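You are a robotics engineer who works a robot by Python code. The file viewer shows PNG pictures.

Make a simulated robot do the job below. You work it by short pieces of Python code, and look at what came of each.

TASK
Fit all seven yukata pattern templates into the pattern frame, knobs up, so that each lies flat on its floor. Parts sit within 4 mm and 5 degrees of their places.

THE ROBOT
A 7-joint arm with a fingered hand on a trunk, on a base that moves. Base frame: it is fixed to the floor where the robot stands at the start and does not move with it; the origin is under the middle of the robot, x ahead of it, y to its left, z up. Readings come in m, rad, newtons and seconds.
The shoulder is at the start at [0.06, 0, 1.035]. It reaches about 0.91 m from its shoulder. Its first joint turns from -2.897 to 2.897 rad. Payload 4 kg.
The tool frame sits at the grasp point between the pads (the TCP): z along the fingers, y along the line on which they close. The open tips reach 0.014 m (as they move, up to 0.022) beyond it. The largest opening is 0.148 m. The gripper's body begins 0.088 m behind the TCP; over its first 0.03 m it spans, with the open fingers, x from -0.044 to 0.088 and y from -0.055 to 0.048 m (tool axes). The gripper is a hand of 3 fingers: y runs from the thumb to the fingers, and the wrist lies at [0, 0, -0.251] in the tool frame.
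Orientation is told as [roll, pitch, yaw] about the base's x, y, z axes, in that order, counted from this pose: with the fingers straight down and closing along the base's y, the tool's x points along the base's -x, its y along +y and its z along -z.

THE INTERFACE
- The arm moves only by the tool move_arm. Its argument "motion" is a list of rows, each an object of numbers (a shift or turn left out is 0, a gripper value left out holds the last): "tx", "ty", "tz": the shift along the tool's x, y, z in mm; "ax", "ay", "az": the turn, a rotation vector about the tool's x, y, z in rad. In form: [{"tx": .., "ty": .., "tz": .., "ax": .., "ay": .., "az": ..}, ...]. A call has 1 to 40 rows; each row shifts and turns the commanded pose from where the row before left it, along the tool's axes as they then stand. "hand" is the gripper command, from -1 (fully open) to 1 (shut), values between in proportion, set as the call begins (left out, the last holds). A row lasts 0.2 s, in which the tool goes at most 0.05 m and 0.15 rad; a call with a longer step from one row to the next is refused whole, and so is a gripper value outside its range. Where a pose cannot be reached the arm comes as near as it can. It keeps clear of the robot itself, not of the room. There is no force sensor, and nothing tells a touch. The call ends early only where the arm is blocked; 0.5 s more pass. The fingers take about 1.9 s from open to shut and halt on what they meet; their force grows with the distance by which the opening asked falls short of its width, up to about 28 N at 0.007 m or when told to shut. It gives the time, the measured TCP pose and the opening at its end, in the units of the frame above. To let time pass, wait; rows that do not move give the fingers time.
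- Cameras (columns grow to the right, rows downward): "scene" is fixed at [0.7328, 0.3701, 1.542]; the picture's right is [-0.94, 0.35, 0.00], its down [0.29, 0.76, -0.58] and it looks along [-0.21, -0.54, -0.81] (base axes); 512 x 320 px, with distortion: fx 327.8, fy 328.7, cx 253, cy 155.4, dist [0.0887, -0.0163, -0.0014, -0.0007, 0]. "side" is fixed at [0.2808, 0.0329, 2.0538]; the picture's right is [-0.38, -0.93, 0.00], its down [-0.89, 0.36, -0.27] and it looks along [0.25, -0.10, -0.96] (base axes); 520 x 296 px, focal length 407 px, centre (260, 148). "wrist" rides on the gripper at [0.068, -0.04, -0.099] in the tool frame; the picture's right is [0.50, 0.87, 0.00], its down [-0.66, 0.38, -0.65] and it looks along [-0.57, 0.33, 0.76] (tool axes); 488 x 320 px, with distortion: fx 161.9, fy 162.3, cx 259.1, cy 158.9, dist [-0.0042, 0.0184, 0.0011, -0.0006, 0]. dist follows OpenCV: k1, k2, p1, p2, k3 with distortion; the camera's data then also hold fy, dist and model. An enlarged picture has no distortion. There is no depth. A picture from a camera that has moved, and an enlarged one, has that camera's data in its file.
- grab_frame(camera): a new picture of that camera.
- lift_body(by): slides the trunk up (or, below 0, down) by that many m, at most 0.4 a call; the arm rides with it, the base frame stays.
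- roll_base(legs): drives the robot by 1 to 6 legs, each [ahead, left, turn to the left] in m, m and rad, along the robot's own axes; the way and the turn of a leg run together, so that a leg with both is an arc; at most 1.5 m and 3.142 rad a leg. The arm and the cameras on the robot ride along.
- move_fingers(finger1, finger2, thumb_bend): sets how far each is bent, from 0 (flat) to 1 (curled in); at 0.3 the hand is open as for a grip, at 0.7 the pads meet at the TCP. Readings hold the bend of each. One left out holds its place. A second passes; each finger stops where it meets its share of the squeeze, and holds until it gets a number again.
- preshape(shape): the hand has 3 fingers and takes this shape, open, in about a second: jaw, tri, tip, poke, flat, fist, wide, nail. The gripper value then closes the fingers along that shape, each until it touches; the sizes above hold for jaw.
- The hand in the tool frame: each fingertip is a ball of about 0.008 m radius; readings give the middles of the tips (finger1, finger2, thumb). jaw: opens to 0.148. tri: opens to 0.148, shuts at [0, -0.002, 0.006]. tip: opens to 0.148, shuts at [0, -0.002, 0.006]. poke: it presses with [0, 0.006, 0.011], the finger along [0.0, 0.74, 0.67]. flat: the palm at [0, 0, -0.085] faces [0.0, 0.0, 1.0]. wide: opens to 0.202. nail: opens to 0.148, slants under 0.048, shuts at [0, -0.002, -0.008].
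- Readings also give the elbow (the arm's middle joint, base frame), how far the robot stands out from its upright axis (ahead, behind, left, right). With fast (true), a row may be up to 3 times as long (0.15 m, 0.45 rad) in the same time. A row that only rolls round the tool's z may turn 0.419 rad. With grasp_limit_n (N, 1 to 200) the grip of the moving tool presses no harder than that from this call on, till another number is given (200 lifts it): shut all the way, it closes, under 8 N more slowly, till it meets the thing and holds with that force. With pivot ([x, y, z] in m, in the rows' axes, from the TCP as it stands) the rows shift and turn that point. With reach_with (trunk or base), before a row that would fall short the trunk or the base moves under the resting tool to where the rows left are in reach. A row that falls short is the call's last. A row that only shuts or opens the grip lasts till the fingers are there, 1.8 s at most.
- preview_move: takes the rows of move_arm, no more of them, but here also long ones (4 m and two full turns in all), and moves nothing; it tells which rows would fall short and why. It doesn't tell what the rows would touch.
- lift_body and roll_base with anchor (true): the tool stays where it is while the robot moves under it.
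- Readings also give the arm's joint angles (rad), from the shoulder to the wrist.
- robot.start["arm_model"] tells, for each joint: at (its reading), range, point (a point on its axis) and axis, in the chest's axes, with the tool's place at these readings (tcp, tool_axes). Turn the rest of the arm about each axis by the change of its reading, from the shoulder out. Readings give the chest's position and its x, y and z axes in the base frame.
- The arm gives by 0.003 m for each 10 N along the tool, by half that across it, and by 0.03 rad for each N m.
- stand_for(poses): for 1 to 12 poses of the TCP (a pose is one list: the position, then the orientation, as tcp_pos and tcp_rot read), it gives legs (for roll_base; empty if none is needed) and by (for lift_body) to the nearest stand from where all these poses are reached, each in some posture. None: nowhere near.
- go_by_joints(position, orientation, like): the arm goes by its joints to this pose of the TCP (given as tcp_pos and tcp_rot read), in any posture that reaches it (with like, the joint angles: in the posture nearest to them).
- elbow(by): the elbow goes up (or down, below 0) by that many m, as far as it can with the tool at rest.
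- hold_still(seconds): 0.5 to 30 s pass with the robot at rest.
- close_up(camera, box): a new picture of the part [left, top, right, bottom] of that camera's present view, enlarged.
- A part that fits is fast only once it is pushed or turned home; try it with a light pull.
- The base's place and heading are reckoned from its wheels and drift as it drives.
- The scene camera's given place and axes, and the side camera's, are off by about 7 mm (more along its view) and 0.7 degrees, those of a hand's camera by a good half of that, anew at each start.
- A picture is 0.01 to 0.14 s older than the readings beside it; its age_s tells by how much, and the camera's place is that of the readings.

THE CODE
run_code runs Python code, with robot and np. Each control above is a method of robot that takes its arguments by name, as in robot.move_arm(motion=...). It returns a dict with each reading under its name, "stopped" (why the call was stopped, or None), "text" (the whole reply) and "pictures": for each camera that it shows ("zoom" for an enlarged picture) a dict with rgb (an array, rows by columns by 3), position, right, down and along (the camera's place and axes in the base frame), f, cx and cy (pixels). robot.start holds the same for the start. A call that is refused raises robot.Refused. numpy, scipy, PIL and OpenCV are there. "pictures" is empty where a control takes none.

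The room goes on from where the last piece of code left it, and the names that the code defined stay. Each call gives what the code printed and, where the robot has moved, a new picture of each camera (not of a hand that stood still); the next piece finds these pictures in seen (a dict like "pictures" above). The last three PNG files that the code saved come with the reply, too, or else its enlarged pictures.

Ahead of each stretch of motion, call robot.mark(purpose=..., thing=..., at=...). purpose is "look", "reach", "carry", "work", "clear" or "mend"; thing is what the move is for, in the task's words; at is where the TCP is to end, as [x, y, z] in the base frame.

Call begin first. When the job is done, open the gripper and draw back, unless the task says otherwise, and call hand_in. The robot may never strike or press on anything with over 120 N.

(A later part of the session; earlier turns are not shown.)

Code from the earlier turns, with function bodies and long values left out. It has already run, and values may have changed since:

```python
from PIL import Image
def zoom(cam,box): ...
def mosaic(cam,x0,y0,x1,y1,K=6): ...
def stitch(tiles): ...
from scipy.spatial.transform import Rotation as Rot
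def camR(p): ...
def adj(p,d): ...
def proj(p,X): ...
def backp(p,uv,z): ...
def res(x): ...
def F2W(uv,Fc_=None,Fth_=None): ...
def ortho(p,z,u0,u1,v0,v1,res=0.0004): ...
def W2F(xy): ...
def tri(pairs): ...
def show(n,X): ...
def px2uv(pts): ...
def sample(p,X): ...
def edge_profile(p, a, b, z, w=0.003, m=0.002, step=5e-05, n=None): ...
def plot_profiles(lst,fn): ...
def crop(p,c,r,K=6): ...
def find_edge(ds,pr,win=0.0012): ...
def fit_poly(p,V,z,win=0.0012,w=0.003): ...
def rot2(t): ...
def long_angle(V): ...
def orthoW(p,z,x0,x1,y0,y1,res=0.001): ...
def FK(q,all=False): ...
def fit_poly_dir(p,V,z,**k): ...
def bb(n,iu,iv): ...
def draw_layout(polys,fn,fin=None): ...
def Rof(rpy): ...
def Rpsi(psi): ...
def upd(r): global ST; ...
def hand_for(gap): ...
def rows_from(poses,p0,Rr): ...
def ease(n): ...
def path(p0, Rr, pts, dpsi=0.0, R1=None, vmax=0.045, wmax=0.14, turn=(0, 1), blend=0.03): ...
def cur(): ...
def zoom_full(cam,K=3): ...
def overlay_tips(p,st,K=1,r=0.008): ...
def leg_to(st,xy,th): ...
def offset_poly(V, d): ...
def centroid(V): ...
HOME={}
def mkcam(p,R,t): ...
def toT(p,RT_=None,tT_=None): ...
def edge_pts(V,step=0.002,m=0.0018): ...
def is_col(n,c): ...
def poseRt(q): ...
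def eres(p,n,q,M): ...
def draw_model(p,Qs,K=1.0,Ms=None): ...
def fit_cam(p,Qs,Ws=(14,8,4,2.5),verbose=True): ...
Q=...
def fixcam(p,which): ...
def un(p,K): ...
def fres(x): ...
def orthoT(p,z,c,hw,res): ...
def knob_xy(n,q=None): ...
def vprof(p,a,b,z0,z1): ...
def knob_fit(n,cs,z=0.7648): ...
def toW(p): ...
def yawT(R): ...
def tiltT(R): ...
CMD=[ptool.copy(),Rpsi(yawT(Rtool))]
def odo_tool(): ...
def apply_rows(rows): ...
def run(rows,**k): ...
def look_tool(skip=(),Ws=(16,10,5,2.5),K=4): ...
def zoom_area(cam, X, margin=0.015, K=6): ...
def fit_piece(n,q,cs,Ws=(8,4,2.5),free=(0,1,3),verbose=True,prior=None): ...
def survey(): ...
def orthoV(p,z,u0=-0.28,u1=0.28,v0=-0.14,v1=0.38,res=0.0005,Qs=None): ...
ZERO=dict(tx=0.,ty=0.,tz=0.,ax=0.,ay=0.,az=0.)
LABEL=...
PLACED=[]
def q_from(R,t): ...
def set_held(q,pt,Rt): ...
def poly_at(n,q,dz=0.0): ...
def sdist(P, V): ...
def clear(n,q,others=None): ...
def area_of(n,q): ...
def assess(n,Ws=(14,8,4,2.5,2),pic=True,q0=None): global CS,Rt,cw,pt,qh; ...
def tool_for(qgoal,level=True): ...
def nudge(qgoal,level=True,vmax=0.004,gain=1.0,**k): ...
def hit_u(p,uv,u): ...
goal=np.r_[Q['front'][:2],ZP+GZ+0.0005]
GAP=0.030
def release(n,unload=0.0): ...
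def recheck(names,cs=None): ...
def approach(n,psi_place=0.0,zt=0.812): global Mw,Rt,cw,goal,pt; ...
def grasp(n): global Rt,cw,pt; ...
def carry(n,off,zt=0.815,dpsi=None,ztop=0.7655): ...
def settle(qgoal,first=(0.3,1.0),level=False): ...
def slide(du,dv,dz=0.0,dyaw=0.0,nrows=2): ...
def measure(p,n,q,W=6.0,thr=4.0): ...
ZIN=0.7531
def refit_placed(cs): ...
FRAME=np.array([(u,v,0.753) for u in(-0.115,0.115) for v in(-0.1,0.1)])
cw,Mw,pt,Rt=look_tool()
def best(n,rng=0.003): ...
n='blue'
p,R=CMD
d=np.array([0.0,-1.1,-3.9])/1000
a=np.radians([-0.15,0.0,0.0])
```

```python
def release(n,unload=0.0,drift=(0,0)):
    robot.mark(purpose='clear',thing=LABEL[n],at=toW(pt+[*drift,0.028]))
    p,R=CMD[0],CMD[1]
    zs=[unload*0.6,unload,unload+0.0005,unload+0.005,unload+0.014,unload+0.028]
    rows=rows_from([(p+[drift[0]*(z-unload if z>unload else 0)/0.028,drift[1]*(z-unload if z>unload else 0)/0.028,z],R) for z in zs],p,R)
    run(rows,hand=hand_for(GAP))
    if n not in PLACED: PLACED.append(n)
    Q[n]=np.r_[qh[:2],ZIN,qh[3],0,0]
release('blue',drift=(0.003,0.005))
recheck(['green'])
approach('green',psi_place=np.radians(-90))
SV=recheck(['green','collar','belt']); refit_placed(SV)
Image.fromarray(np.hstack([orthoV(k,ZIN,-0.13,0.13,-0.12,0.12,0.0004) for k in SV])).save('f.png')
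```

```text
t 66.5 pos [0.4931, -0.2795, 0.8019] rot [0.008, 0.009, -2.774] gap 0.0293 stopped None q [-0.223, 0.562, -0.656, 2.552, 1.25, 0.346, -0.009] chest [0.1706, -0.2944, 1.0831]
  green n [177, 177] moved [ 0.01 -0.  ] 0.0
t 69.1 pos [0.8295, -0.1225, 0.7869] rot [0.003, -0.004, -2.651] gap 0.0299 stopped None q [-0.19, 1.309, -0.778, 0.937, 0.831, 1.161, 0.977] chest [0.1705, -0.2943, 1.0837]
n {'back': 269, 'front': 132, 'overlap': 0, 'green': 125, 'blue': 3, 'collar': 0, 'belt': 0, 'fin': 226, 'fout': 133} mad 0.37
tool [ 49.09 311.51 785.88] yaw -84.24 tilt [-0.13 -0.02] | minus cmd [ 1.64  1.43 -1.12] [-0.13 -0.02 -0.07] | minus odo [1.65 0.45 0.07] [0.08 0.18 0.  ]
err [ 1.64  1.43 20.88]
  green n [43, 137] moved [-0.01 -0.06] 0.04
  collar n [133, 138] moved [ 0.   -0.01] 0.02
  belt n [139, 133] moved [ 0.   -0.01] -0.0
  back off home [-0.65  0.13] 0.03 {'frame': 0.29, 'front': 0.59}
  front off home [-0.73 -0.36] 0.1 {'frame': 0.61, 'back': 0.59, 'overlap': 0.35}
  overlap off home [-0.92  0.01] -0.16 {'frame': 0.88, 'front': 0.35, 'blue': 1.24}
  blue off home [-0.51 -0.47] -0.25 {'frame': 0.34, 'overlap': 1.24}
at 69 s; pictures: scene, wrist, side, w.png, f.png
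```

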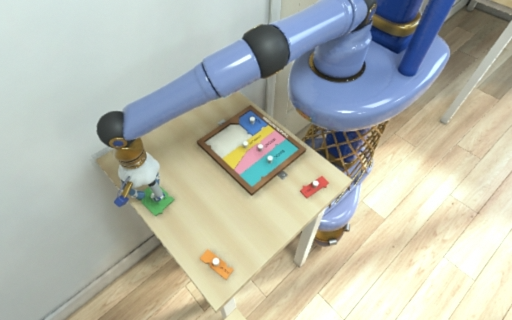

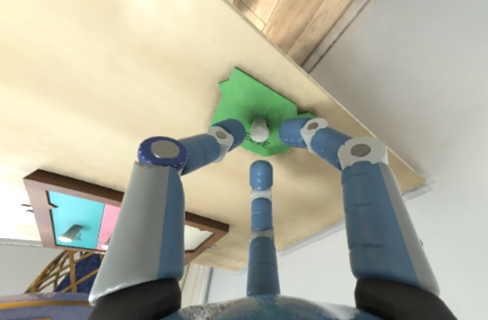

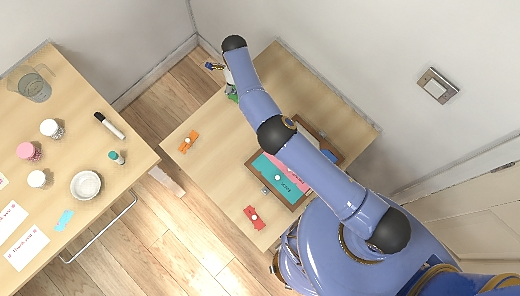

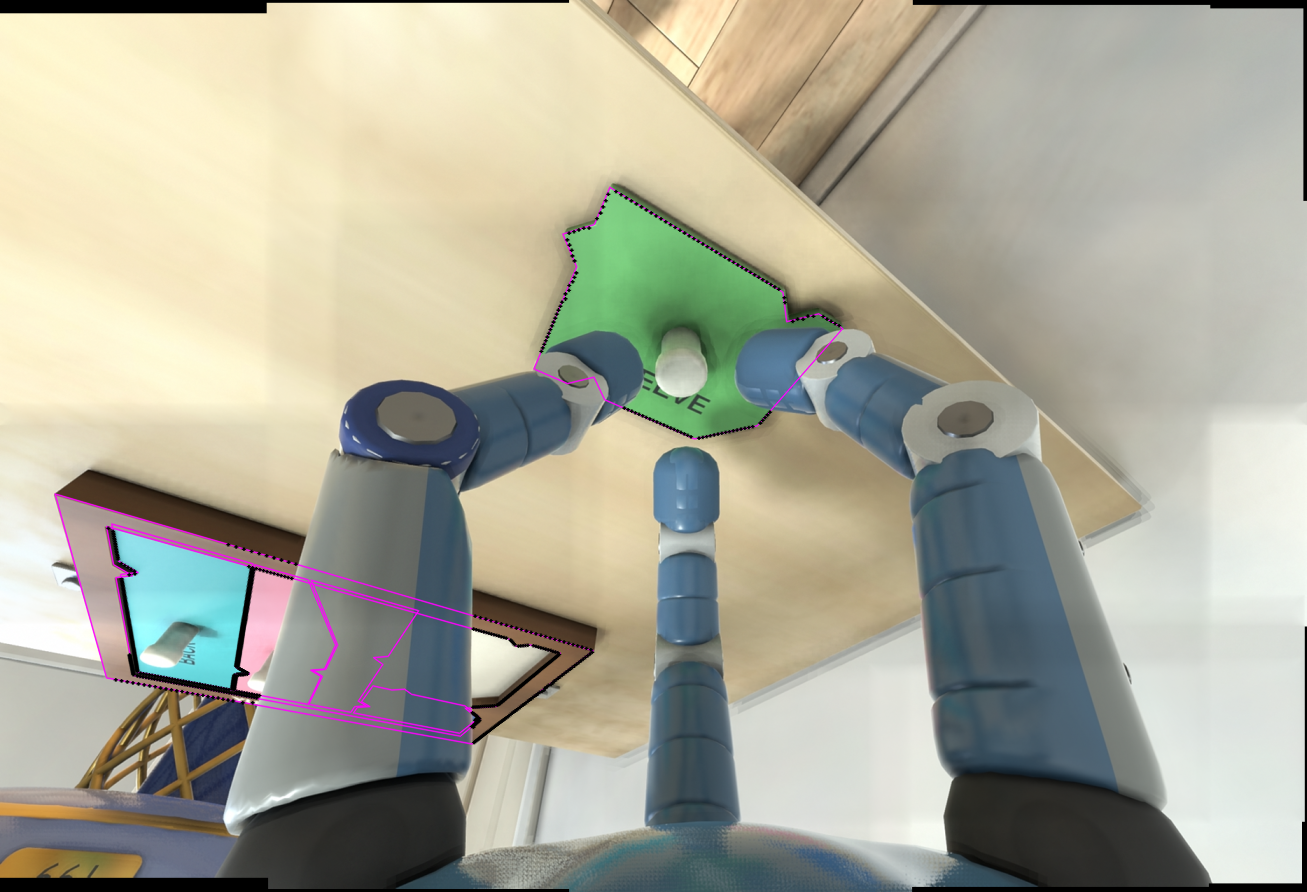

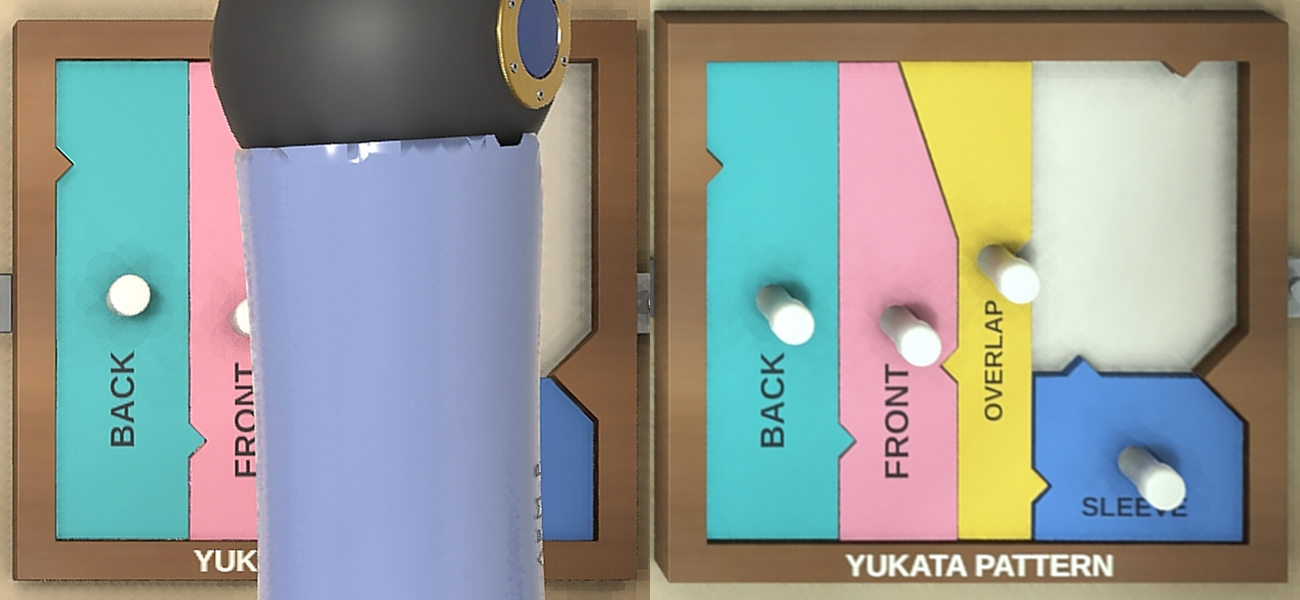

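```python
def grasp(n):
    global pt,Rt,cw
    assert np.linalg.norm((pt-goal)[:2])<0.005 and len(Mw[n])>40
    run(path(CMD[0],CMD[1],[CMD[0]+(goal-pt)],vmax=0.012))
    cw,M,pt,Rt=look_tool(); print('err',((pt-goal)*1000).round(2))
    assert np.linalg.norm((pt-goal)[:2])<0.003 and len(M[n])>40
    r=run([ZERO],hand=1.0,grasp_limit_n=12); print(r['fingertips'])
    assert 0.006<r['finger_gap']<0.018
    set_held(Q[n],pt,Rt)
n='green'; B=best(n); grasp(n); q=carry(n,B,zt=0.82,ztop=0.767)
```

```text
best [-0.3  0.1] 1.27
t 69.8 pos [0.8264, -0.123, 0.7664] rot [-0.001, -0.001, -2.65] gap 0.0299 stopped None q [-0.19, 1.335, -0.761, 0.948, 0.838, 1.122, 0.97] chest [0.1707, -0.2943, 1.0837]
n {'back': 246, 'front': 112, 'overlap': 0, 'green': 107, 'blue': 0, 'collar': 0, 'belt': 0, 'fin': 200, 'fout': 124} mad 0.39
tool [ 47.29 309.3  765.59] yaw -84.15 tilt [-0.01  0.06] | minus cmd [ 1.49  0.66 -0.53] [-0.01  0.06  0.02] | minus odo [0.56 1.3  0.28] [0.05 0.   0.04]
err [-0.15 -0.78  0.59]
t 71.1 pos [0.8263, -0.1229, 0.7662] rot [-0.001, -0.001, -2.652] gap 0.0102 stopped None q [-0.19, 1.335, -0.761, 0.948, 0.838, 1.121, 0.972] chest [0.1705, -0.2943, 1.0837]
[[0.0134, 0.0076, 0.0059], [-0.0117, 0.0063, 0.006], [-0.0001, -0.0126, 0.0067]]
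t 74.5 pos [0.5512, -0.2539, 0.7888] rot [0.005, 0.001, -2.75] gap 0.0101 stopped None q [-0.297, 0.709, -0.674, 2.335, 1.126, 0.463, 0.223] chest [0.1705, -0.2943, 1.0839]
tool [ 63.25   4.77 786.53] yaw -89.94 tilt [ 0.1  -0.21] | minus cmd [-0.21  1.38 -1.06] [ 0.1  -0.21  0.1 ]
green off home [ 1.22  0.89 13.47] yaw,tilts [-0.82 -1.07 -0.68] n [111, 121, 0] 832 mad [0.25, 0.38, None]
 in hand [ 0.09  1.89 19.97] bottom z range 761.5 763.5 clear {'frame': np.float64(-0.69), 'overlap': np.float64(1.59), 'blue': np.float64(1.28)}
at 75 s; pictures: scene, wrist, side, w.png, f.png
```

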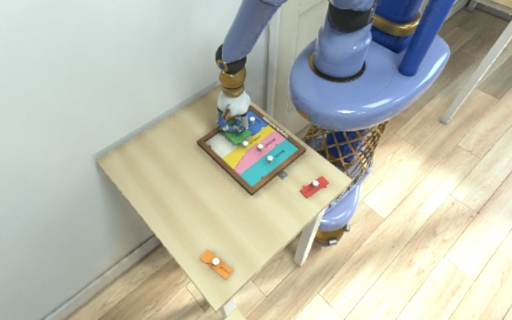

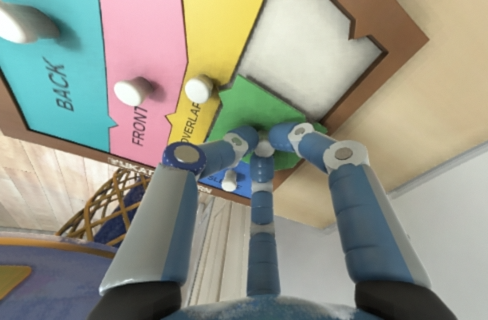

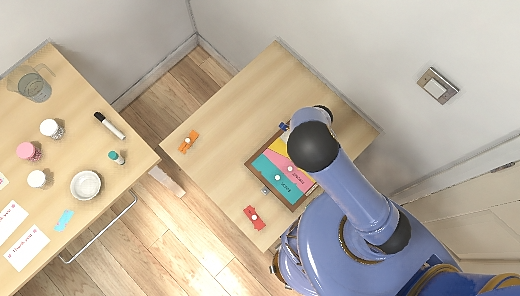

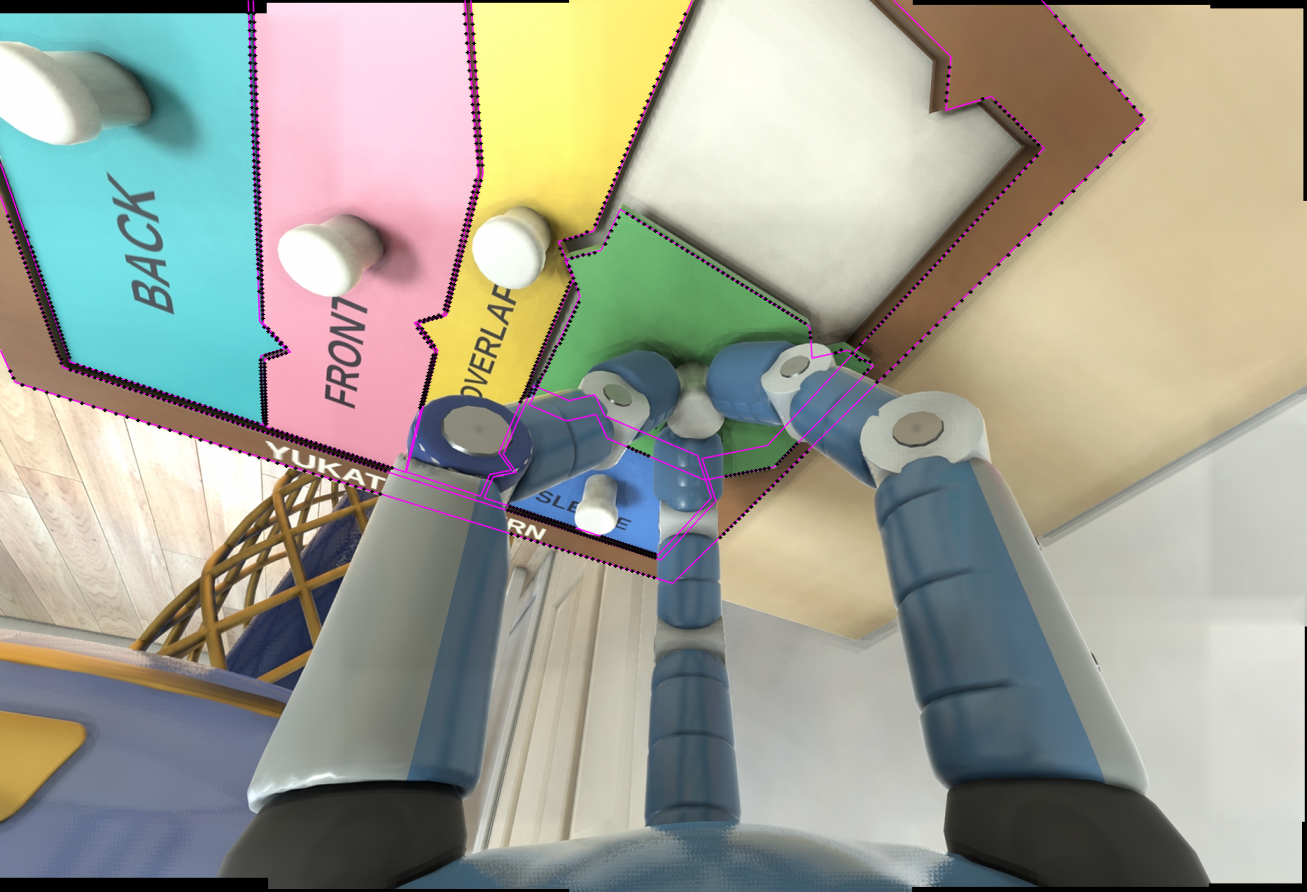

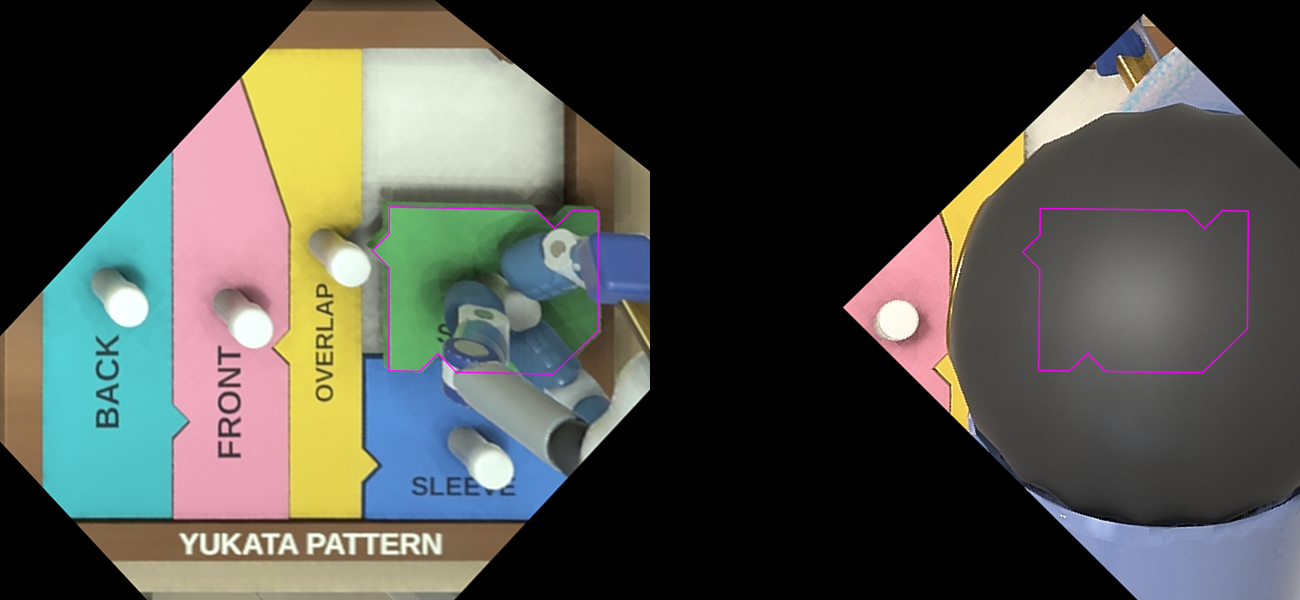

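```python
r=nudge(np.r_[HOME[n]+B,0.7618,0,0,0],level=False,vmax=0.0025)
q=assess(n)
```

```text
shift [-1.52 -0.82 -4.77] turn [0.   0.   0.82]
t 75.5 pos [0.5486, -0.2536, 0.7827] rot [0.002, 0.002, -2.742] gap 0.0094 stopped None q [-0.279, 0.714, -0.649, 2.342, 1.15, 0.445, 0.19] chest [0.1706, -0.2945, 1.0839]
tool [ 62.15   2.58 781.85] yaw -89.41 tilt [ 0.04 -0.22] | minus cmd [ 0.2   0.01 -0.97] [ 0.04 -0.22 -0.19]
green off home [-0.09 -1.23  8.58] yaw,tilts [-0.17 -0.48 -1.47] n [109, 119, 0] 810 mad [0.2, 0.35, None]
 in hand [ 0.16  1.69 20.18] bottom z range 756.4 758.9 clear {'frame': np.float64(0.1), 'overlap': np.float64(0.89), 'blue': np.float64(0.17)}
at 76 s; pictures: scene, wrist, side, w.png, f.png
```

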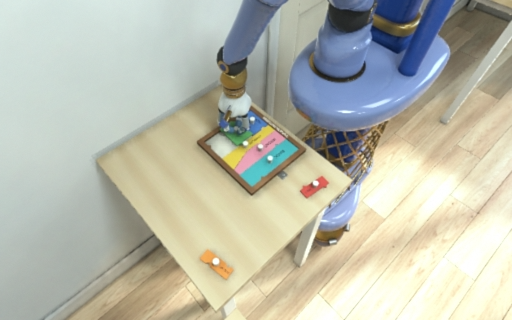

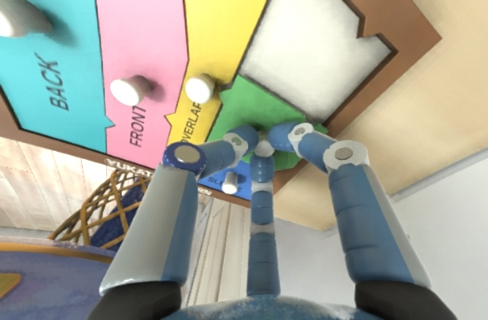

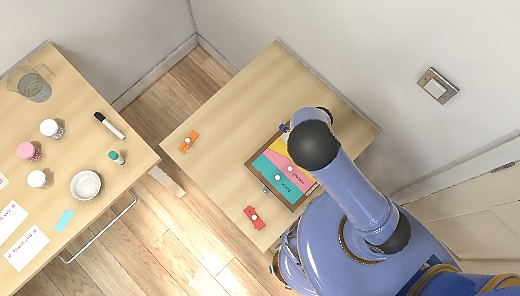

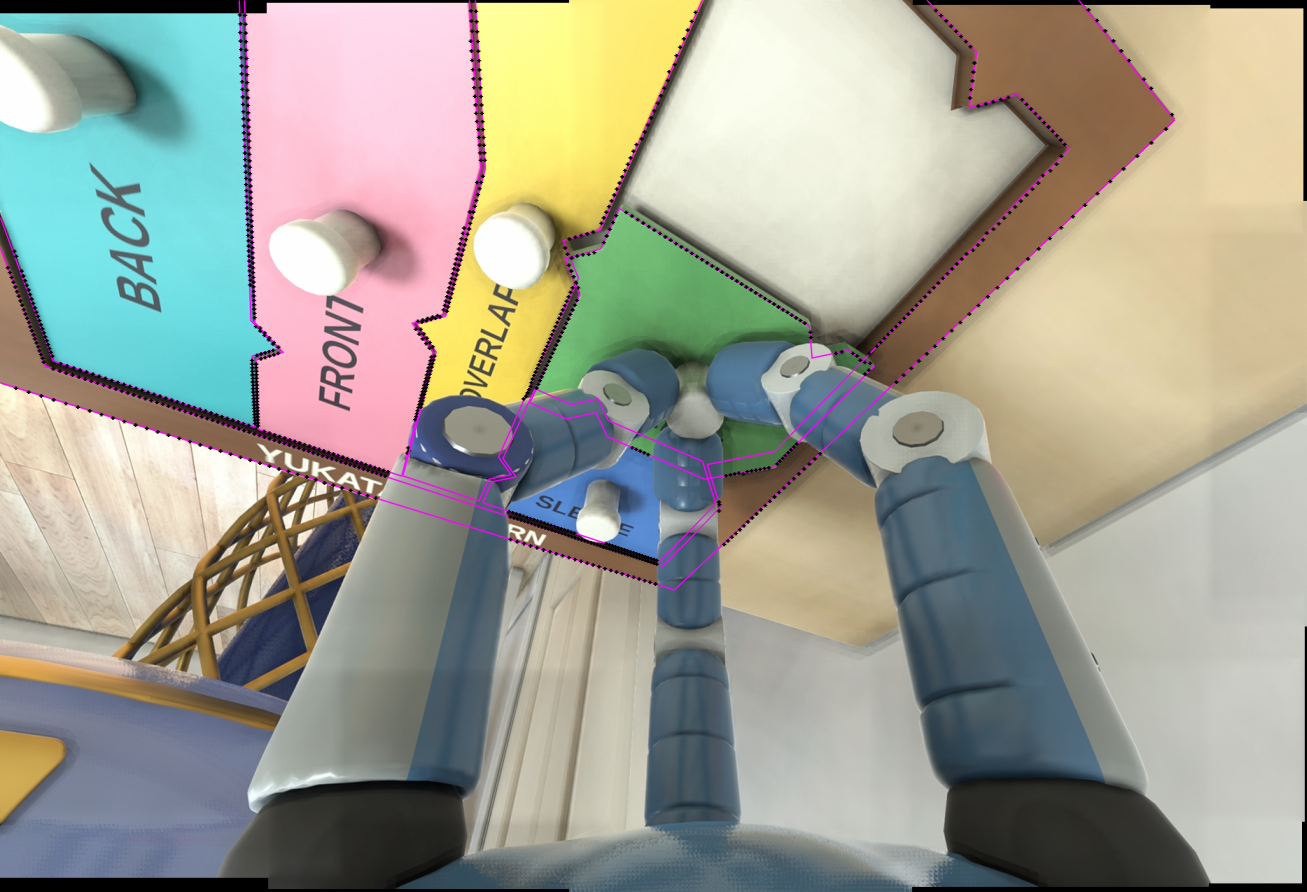

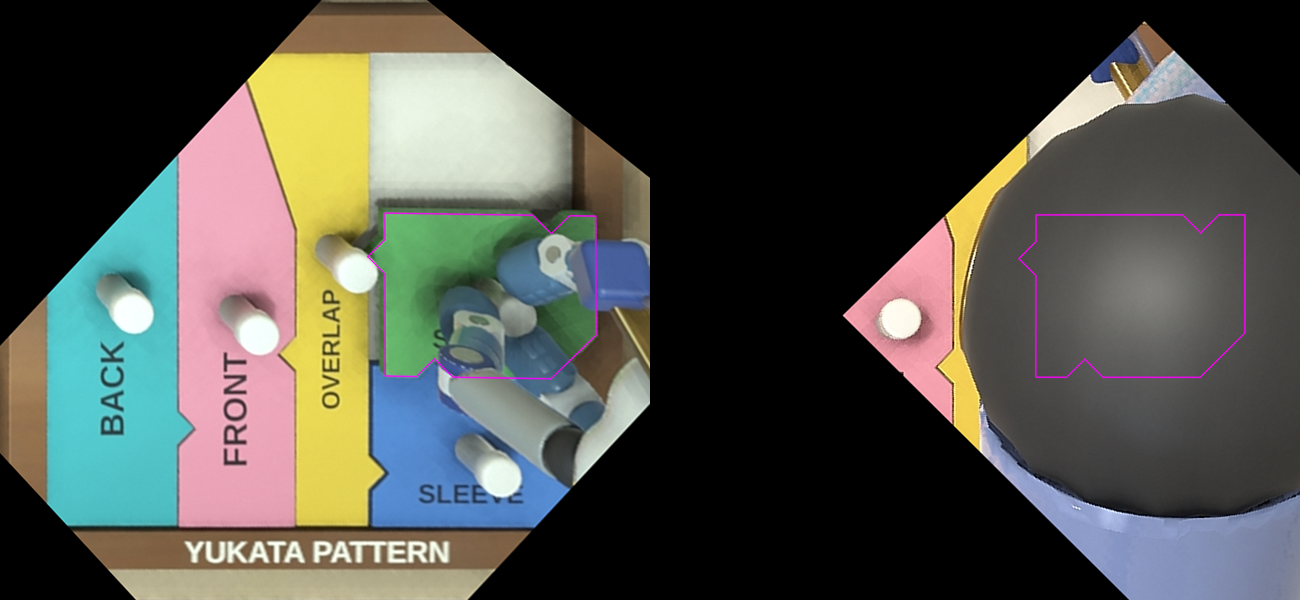

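```python
slide(-0.15,1.05,-1.7,0.15,nrows=3)
q=assess(n)
```

```text
t 76.6 pos [0.5509, -0.2515, 0.7809] rot [0.002, 0.002, -2.74] gap 0.0094 stopped None q [-0.278, 0.721, -0.644, 2.335, 1.155, 0.445, 0.19] chest [0.1704, -0.2944, 1.0839]
tool [ 61.3    4.62 779.86] yaw -89.44 tilt [-0.01 -0.12] | minus cmd [-0.5   1.   -1.25] [-0.01 -0.12 -0.36]
green off home [-0.95  0.71  6.35] yaw,tilts [-0.18 -0.86 -1.51] n [112, 119, 0] 819 mad [0.23, 0.38, None]
 in hand [ 0.07  1.71 20.42] bottom z range 753.9 756.8 clear {'frame': np.float64(1.8), 'overlap': np.float64(0.47), 'blue': np.float64(1.33)}
at 77 s; pictures: scene, wrist, side, w.png, f.png
```

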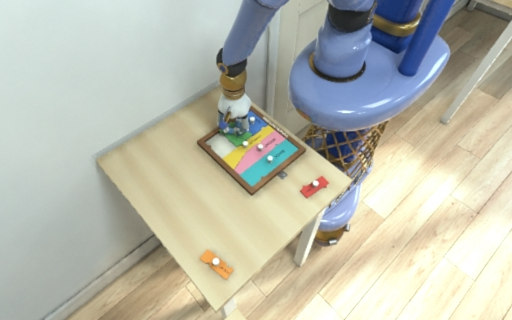

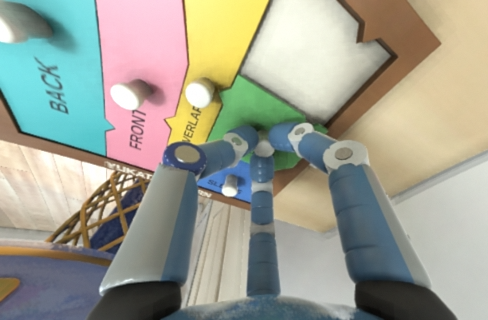

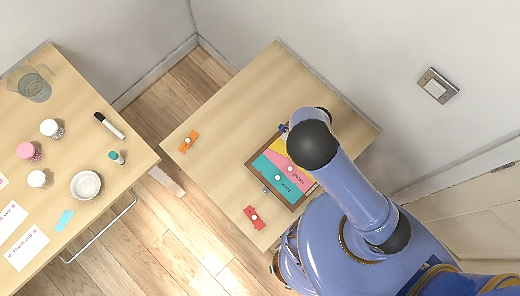

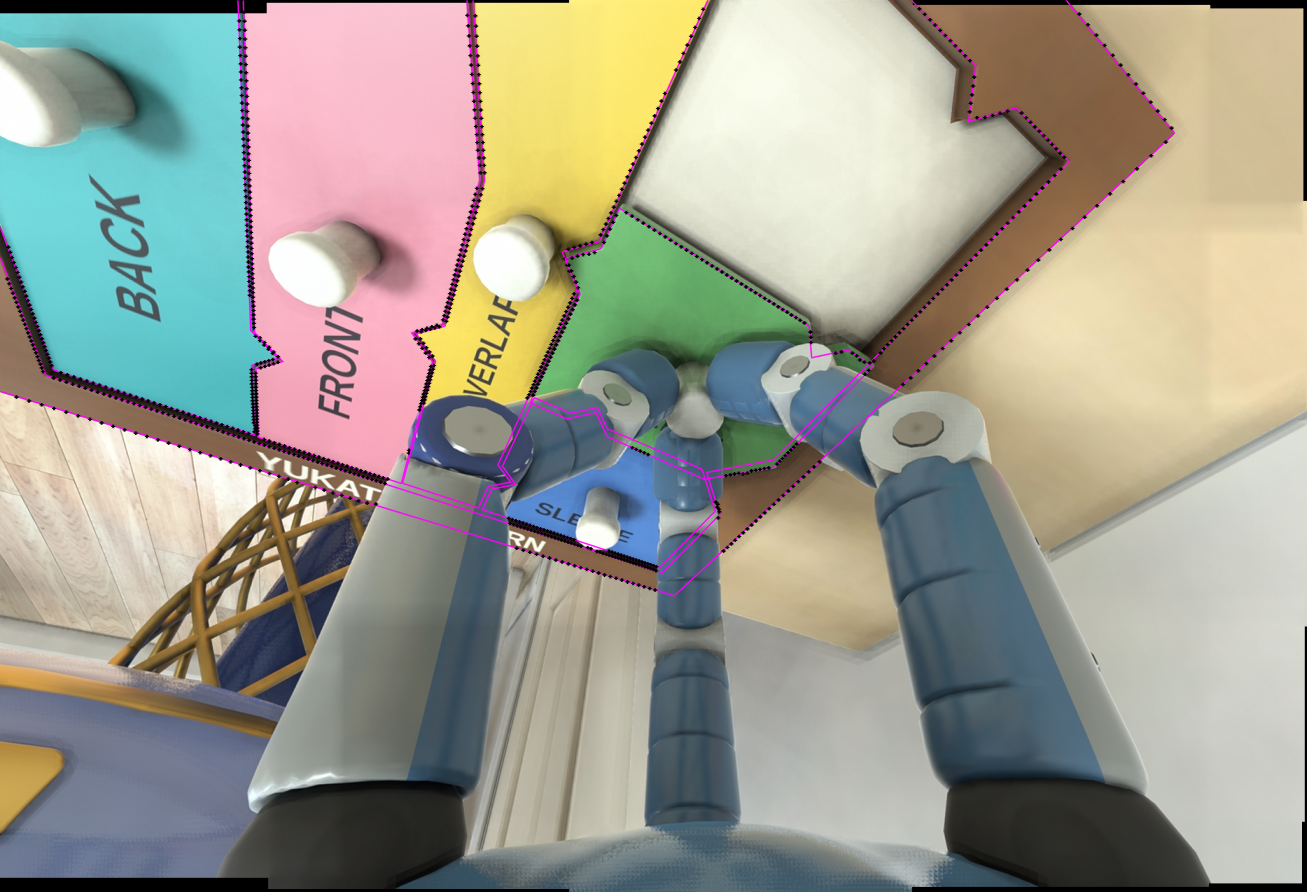

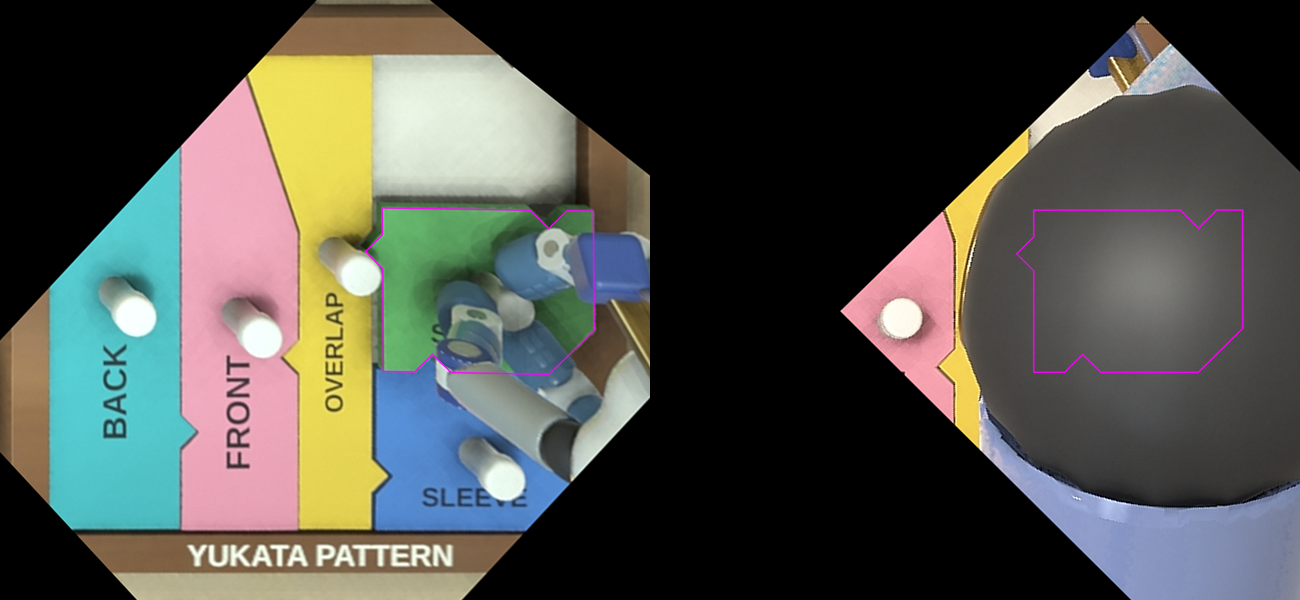

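```python
def steps(lst,dyaw=0.0):
    p,R=CMD; R1=Rot.from_rotvec([0,0,np.radians(dyaw)]).as_matrix()@R
    return run(rows_from([(p+np.array(d)/1000,R1) for d in lst],p,R))
steps([(0.2,-0.1,-1.0),(0.3,-0.15,-3.0),(0.3,-0.5,-5.2),(0.3,-0.9,-6.3)])
q=assess(n)
```

```text
t 77.7 pos [0.5495, -0.2535, 0.7758] rot [0.002, 0.002, -2.742] gap 0.0094 stopped None q [-0.253, 0.733, -0.618, 2.334, 1.183, 0.429, 0.161] chest [0.1705, -0.2944, 1.0839]
tool [ 62.4    3.51 773.78] yaw -89.45 tilt [ 0.13 -0.15] | minus cmd [ 0.3   0.78 -1.04] [ 0.14 -0.15 -0.38]
green off home [-0.11  0.06  1.29] yaw,tilts [-0.24 -0.18 -0.27] n [110, 121, 0] 807 mad [0.19, 0.26, None]
 in hand [ 0.49  1.44 19.4 ] bottom z range 750.1 750.6 clear {'frame': np.float64(0.97), 'overlap': np.float64(1.43), 'blue': np.float64(1.29)}
at 78 s; pictures: scene, wrist, side, w.png, f.png
```

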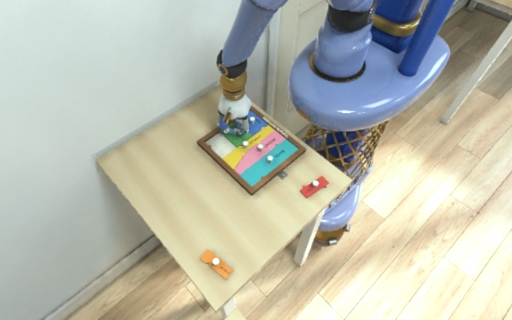

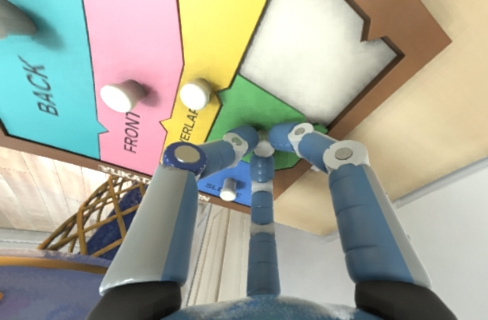

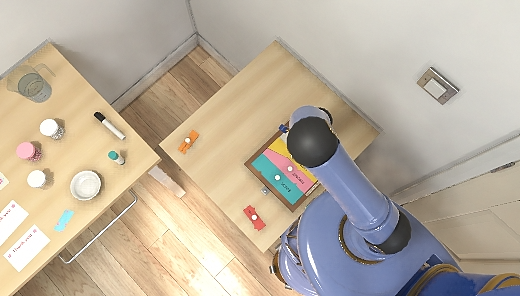

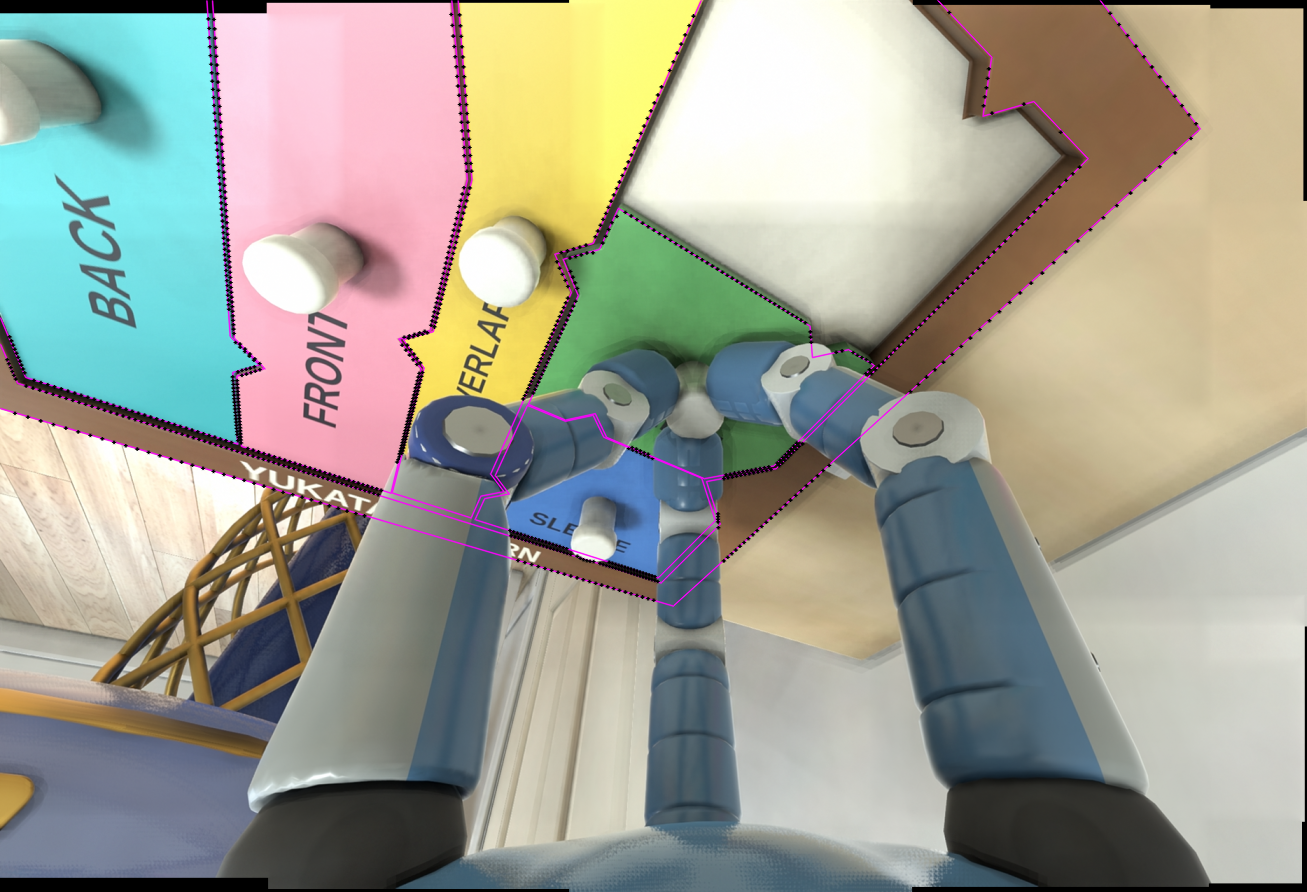

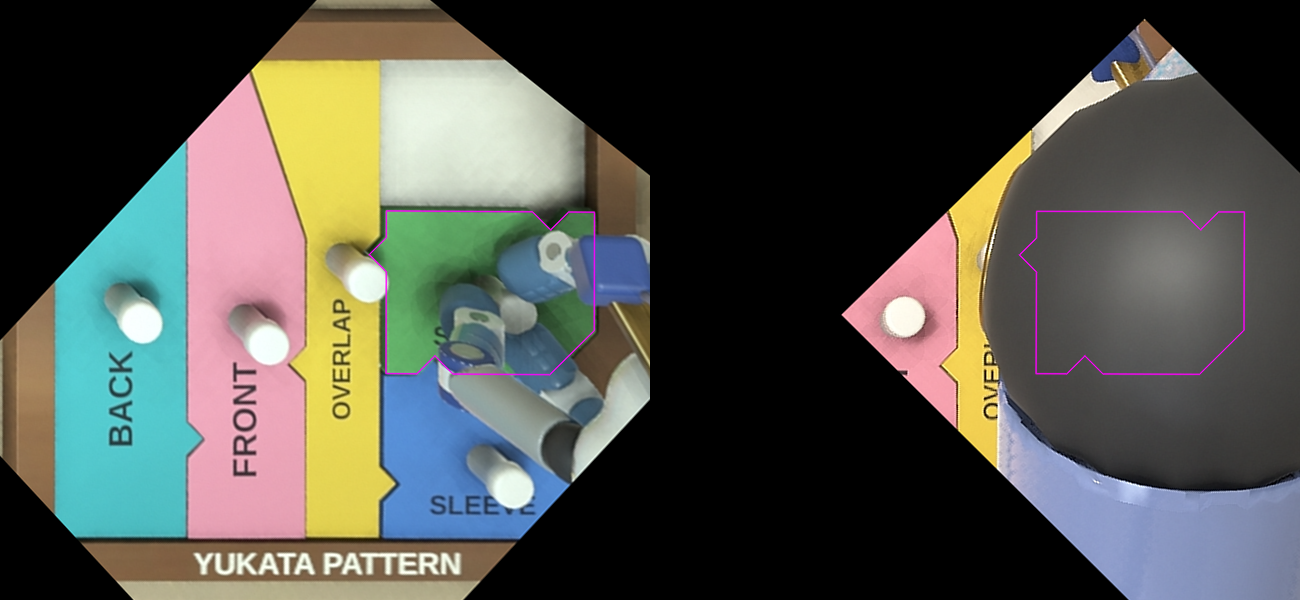

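```python
steps([(-0.2,-0.4,-0.5),(-0.3,-0.7,-0.9)])
q=assess(n,pic=False)
assert abs(q[2]-ZIN)<0.0013 and np.abs(q[4:]).max()<0.035
release('green')
cw,Mw,pt,Rt=look_tool(); refit_placed([cw,zoom_area('scene',FRAME,0.005)])
recheck(['collar'])
approach('collar',psi_place=np.radians(-90))
SV=recheck(['collar','belt'])
Image.fromarray(np.hstack([orthoV(k,ZIN,-0.13,0.13,-0.12,0.12,0.0004) for k in SV])).save('f.png')
```

```text
t 78.3 pos [0.55, -0.2533, 0.7745] rot [0.002, 0.002, -2.74] gap 0.0095 stopped None q [-0.25, 0.737, -0.614, 2.334, 1.189, 0.428, 0.157] chest [0.1727, -0.294, 1.0836]
tool [ 62.09   3.84 772.81] yaw -89.4 tilt [ 0.07 -0.13] | minus cmd [ 0.29  1.81 -1.11] [ 0.07 -0.13 -0.32]
green off home [-0.57  0.57  0.64] yaw,tilts [-0.22  0.62  0.25] n [111, 113, 0] 819 mad [0.22, 0.4, None]
 in hand [ 0.69  1.3  19.07] bottom z range 749.3 750.3 clear {'frame': np.float64(1.46), 'overlap': np.float64(0.72), 'blue': np.float64(1.49)}
t 80.8 pos [0.5487, -0.2533, 0.803] rot [0.002, 0.004, -2.74] gap 0.0313 stopped None q [-0.333, 0.667, -0.717, 2.353, 1.061, 0.482, 0.267] chest [0.1729, -0.294, 1.0835]
n {'back': 156, 'front': 164, 'overlap': 141, 'green': 127, 'blue': 79, 'collar': 0, 'belt': 0, 'fin': 258, 'fout': 138} mad 0.44
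tool [ 61.55   2.36 801.08] yaw -89.38 tilt [ 0.07 -0.11] | minus cmd [-0.25  0.33 -0.84] [ 0.07 -0.11 -0.3 ] | minus odo [-0.83  0.7  -0.83] [-0.16 -0.   -0.03]
  back off home [-0.61 -0.01] 0.14 {'frame': 0.16, 'front': 0.45}
  front off home [-0.79 -0.45] 0.11 {'frame': 0.51, 'back': 0.45, 'overlap': 0.28}
  overlap off home [-1.05  0.19] -0.12 {'frame': 0.73, 'front': 0.28, 'blue': 1.2, 'green': 1.14}
  blue off home [-0.52 -0.42] -0.28 {'frame': 0.37, 'overlap': 1.2, 'green': 1.37}
  green off home [-0.52  0.42] -0.12 {'frame': 1.46, 'overlap': 1.14, 'blue': 1.37}
  collar n [133, 138] moved [0.   0.01] -0.01
t 83.4 pos [0.7232, 0.1019, 0.7865] rot [-0.002, 0.0, -2.569] gap 0.0313 stopped None q [-0.583, 1.3, -0.747, 0.935, 0.801, 1.148, 1.309] chest [0.1728, -0.2939, 1.0833]
n {'back': 128, 'front': 190, 'overlap': 120, 'green': 29, 'blue': 67, 'collar': 85, 'belt': 0, 'fin': 352, 'fout': 175} mad 0.29
tool [-199.71  299.42  785.9 ] yaw -79.6 tilt [0.02 0.09] | minus cmd [ 2.18  0.73 -1.1 ] [ 0.02  0.09 -0.44] | minus odo [0.79 1.94 0.49] [ 0.04 -0.02 -0.05]
err [ 2.18  0.73 20.9 ]
  collar n [32, 50] moved [ 0.1  -0.04] -0.1
  belt n [139, 132] moved [-0.  0.] -0.0
at 83 s; pictures: scene, wrist, side, w.png, f.png
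```

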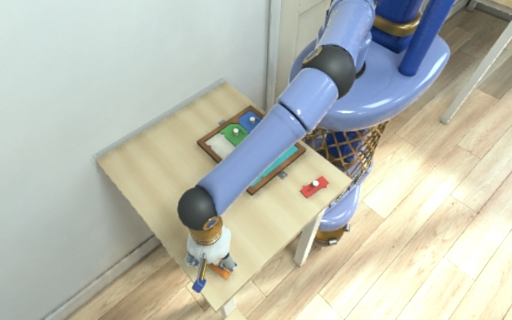

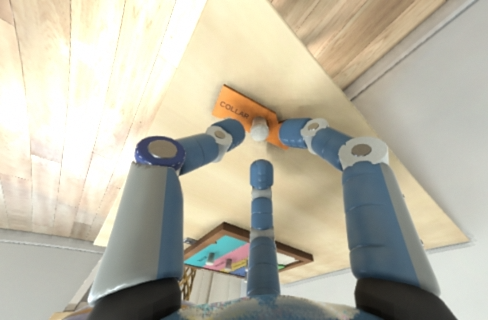

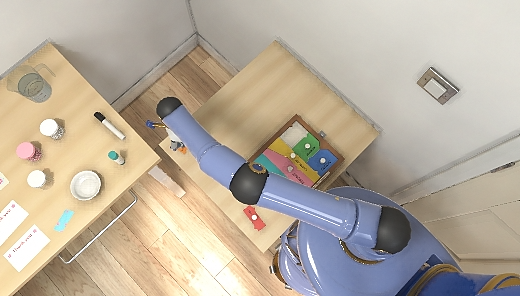

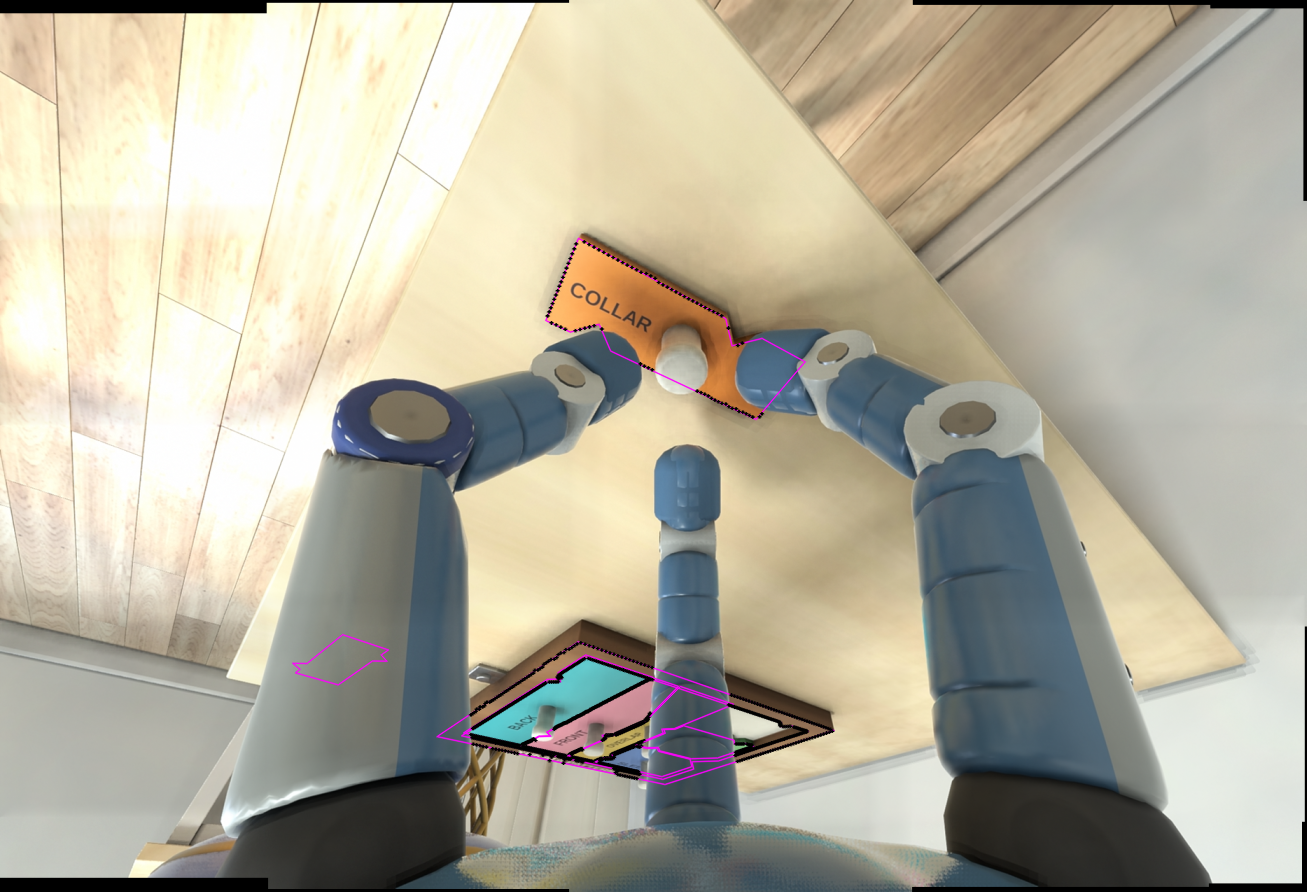

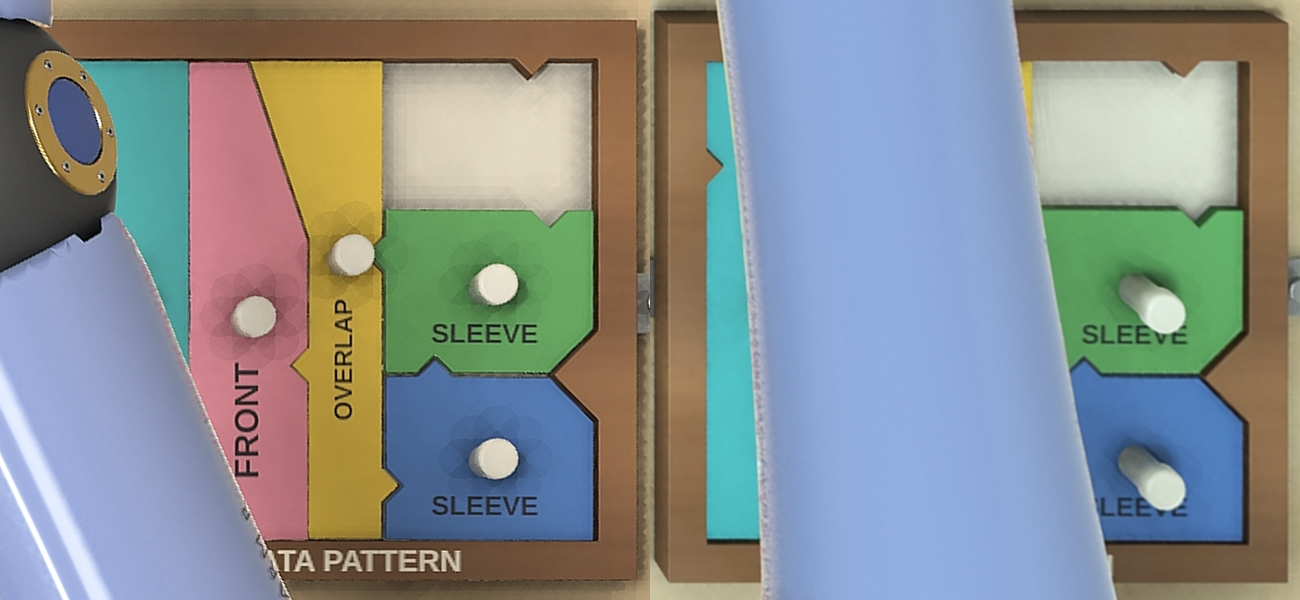

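```python
refit_placed(SV)
n='collar'; B=best(n); B=np.array([-0.0004,-0.0008]); print(clear(n,np.r_[HOME[n]+B,ZIN,0,0,0]))
grasp(n); q=carry(n,B,zt=0.82,ztop=0.766)
```

```text
back off home [-0.5   0.18] 0.13 {'frame': 0.28, 'front': 0.28}
  front off home [-0.86 -0.24] -0.05 {'frame': 0.74, 'back': 0.28, 'overlap': 0.59}
  overlap off home [-0.88  0.21] -0.11 {'frame': 0.72, 'front': 0.59, 'blue': 1.19, 'green': 0.94}
  blue off home [-0.39 -0.45] -0.5 {'frame': 0.17, 'overlap': 1.19, 'green': 1.32}
  green off home [-0.43  0.61] -0.2 {'frame': 1.32, 'overlap': 0.94, 'blue': 1.32}
best [-0.4 -0.9] 1.31
{'frame': np.float64(1.28), 'overlap': np.float64(1.33)}
t 84.2 pos [0.722, 0.1044, 0.7675] rot [-0.002, 0.002, -2.569] gap 0.0313 stopped None q [-0.576, 1.339, -0.731, 0.916, 0.808, 1.121, 1.316] chest [0.1729, -0.2939, 1.0833]
n {'back': 118, 'front': 180, 'overlap': 97, 'green': 30, 'blue': 33, 'collar': 81, 'belt': 0, 'fin': 337, 'fout': 172} mad 0.32
tool [-202.38  299.79  765.15] yaw -79.6 tilt [0.13 0.15] | minus cmd [ 1.7   1.83 -0.95] [ 0.12  0.15 -0.44] | minus odo [ 0.89  2.48 -1.26] [ 0.03  0.01 -0.05]
err [-0.49  1.1   0.15]
t 85.8 pos [0.722, 0.1042, 0.7675] rot [-0.002, 0.002, -2.569] gap 0.014 stopped None q [-0.576, 1.337, -0.731, 0.918, 0.808, 1.121, 1.314] chest [0.1728, -0.2939, 1.0833]
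[[0.0126, 0.0067, 0.0049], [-0.0107, 0.0057, 0.0048], [0.0002, -0.0132, 0.0045]]
t 89.4 pos [0.6235, -0.2272, 0.7866] rot [0.001, 0.004, -2.753] gap 0.0141 stopped None q [-0.354, 0.848, -0.735, 2.073, 1.021, 0.63, 0.449] chest [0.1729, -0.2939, 1.0834]
tool [ 65.1   80.79 783.95] yaw -90.07 tilt [ 0.2  -0.07] | minus cmd [-0.1  -0.7  -2.19] [ 0.2  -0.07 -0.17]
collar off home [-1.42  0.7  11.64] yaw,tilts [-0.89  0.93 -0.14] n [76, 82, 0] 1110 mad [0.23, 0.32, None]
 in hand [ 0.85 -0.54 19.21] bottom z range 760.4 761.1 clear {'frame': np.float64(-0.38), 'overlap': np.float64(0.14)}
at 89 s; pictures: scene, wrist, side, w.png, f.png
```

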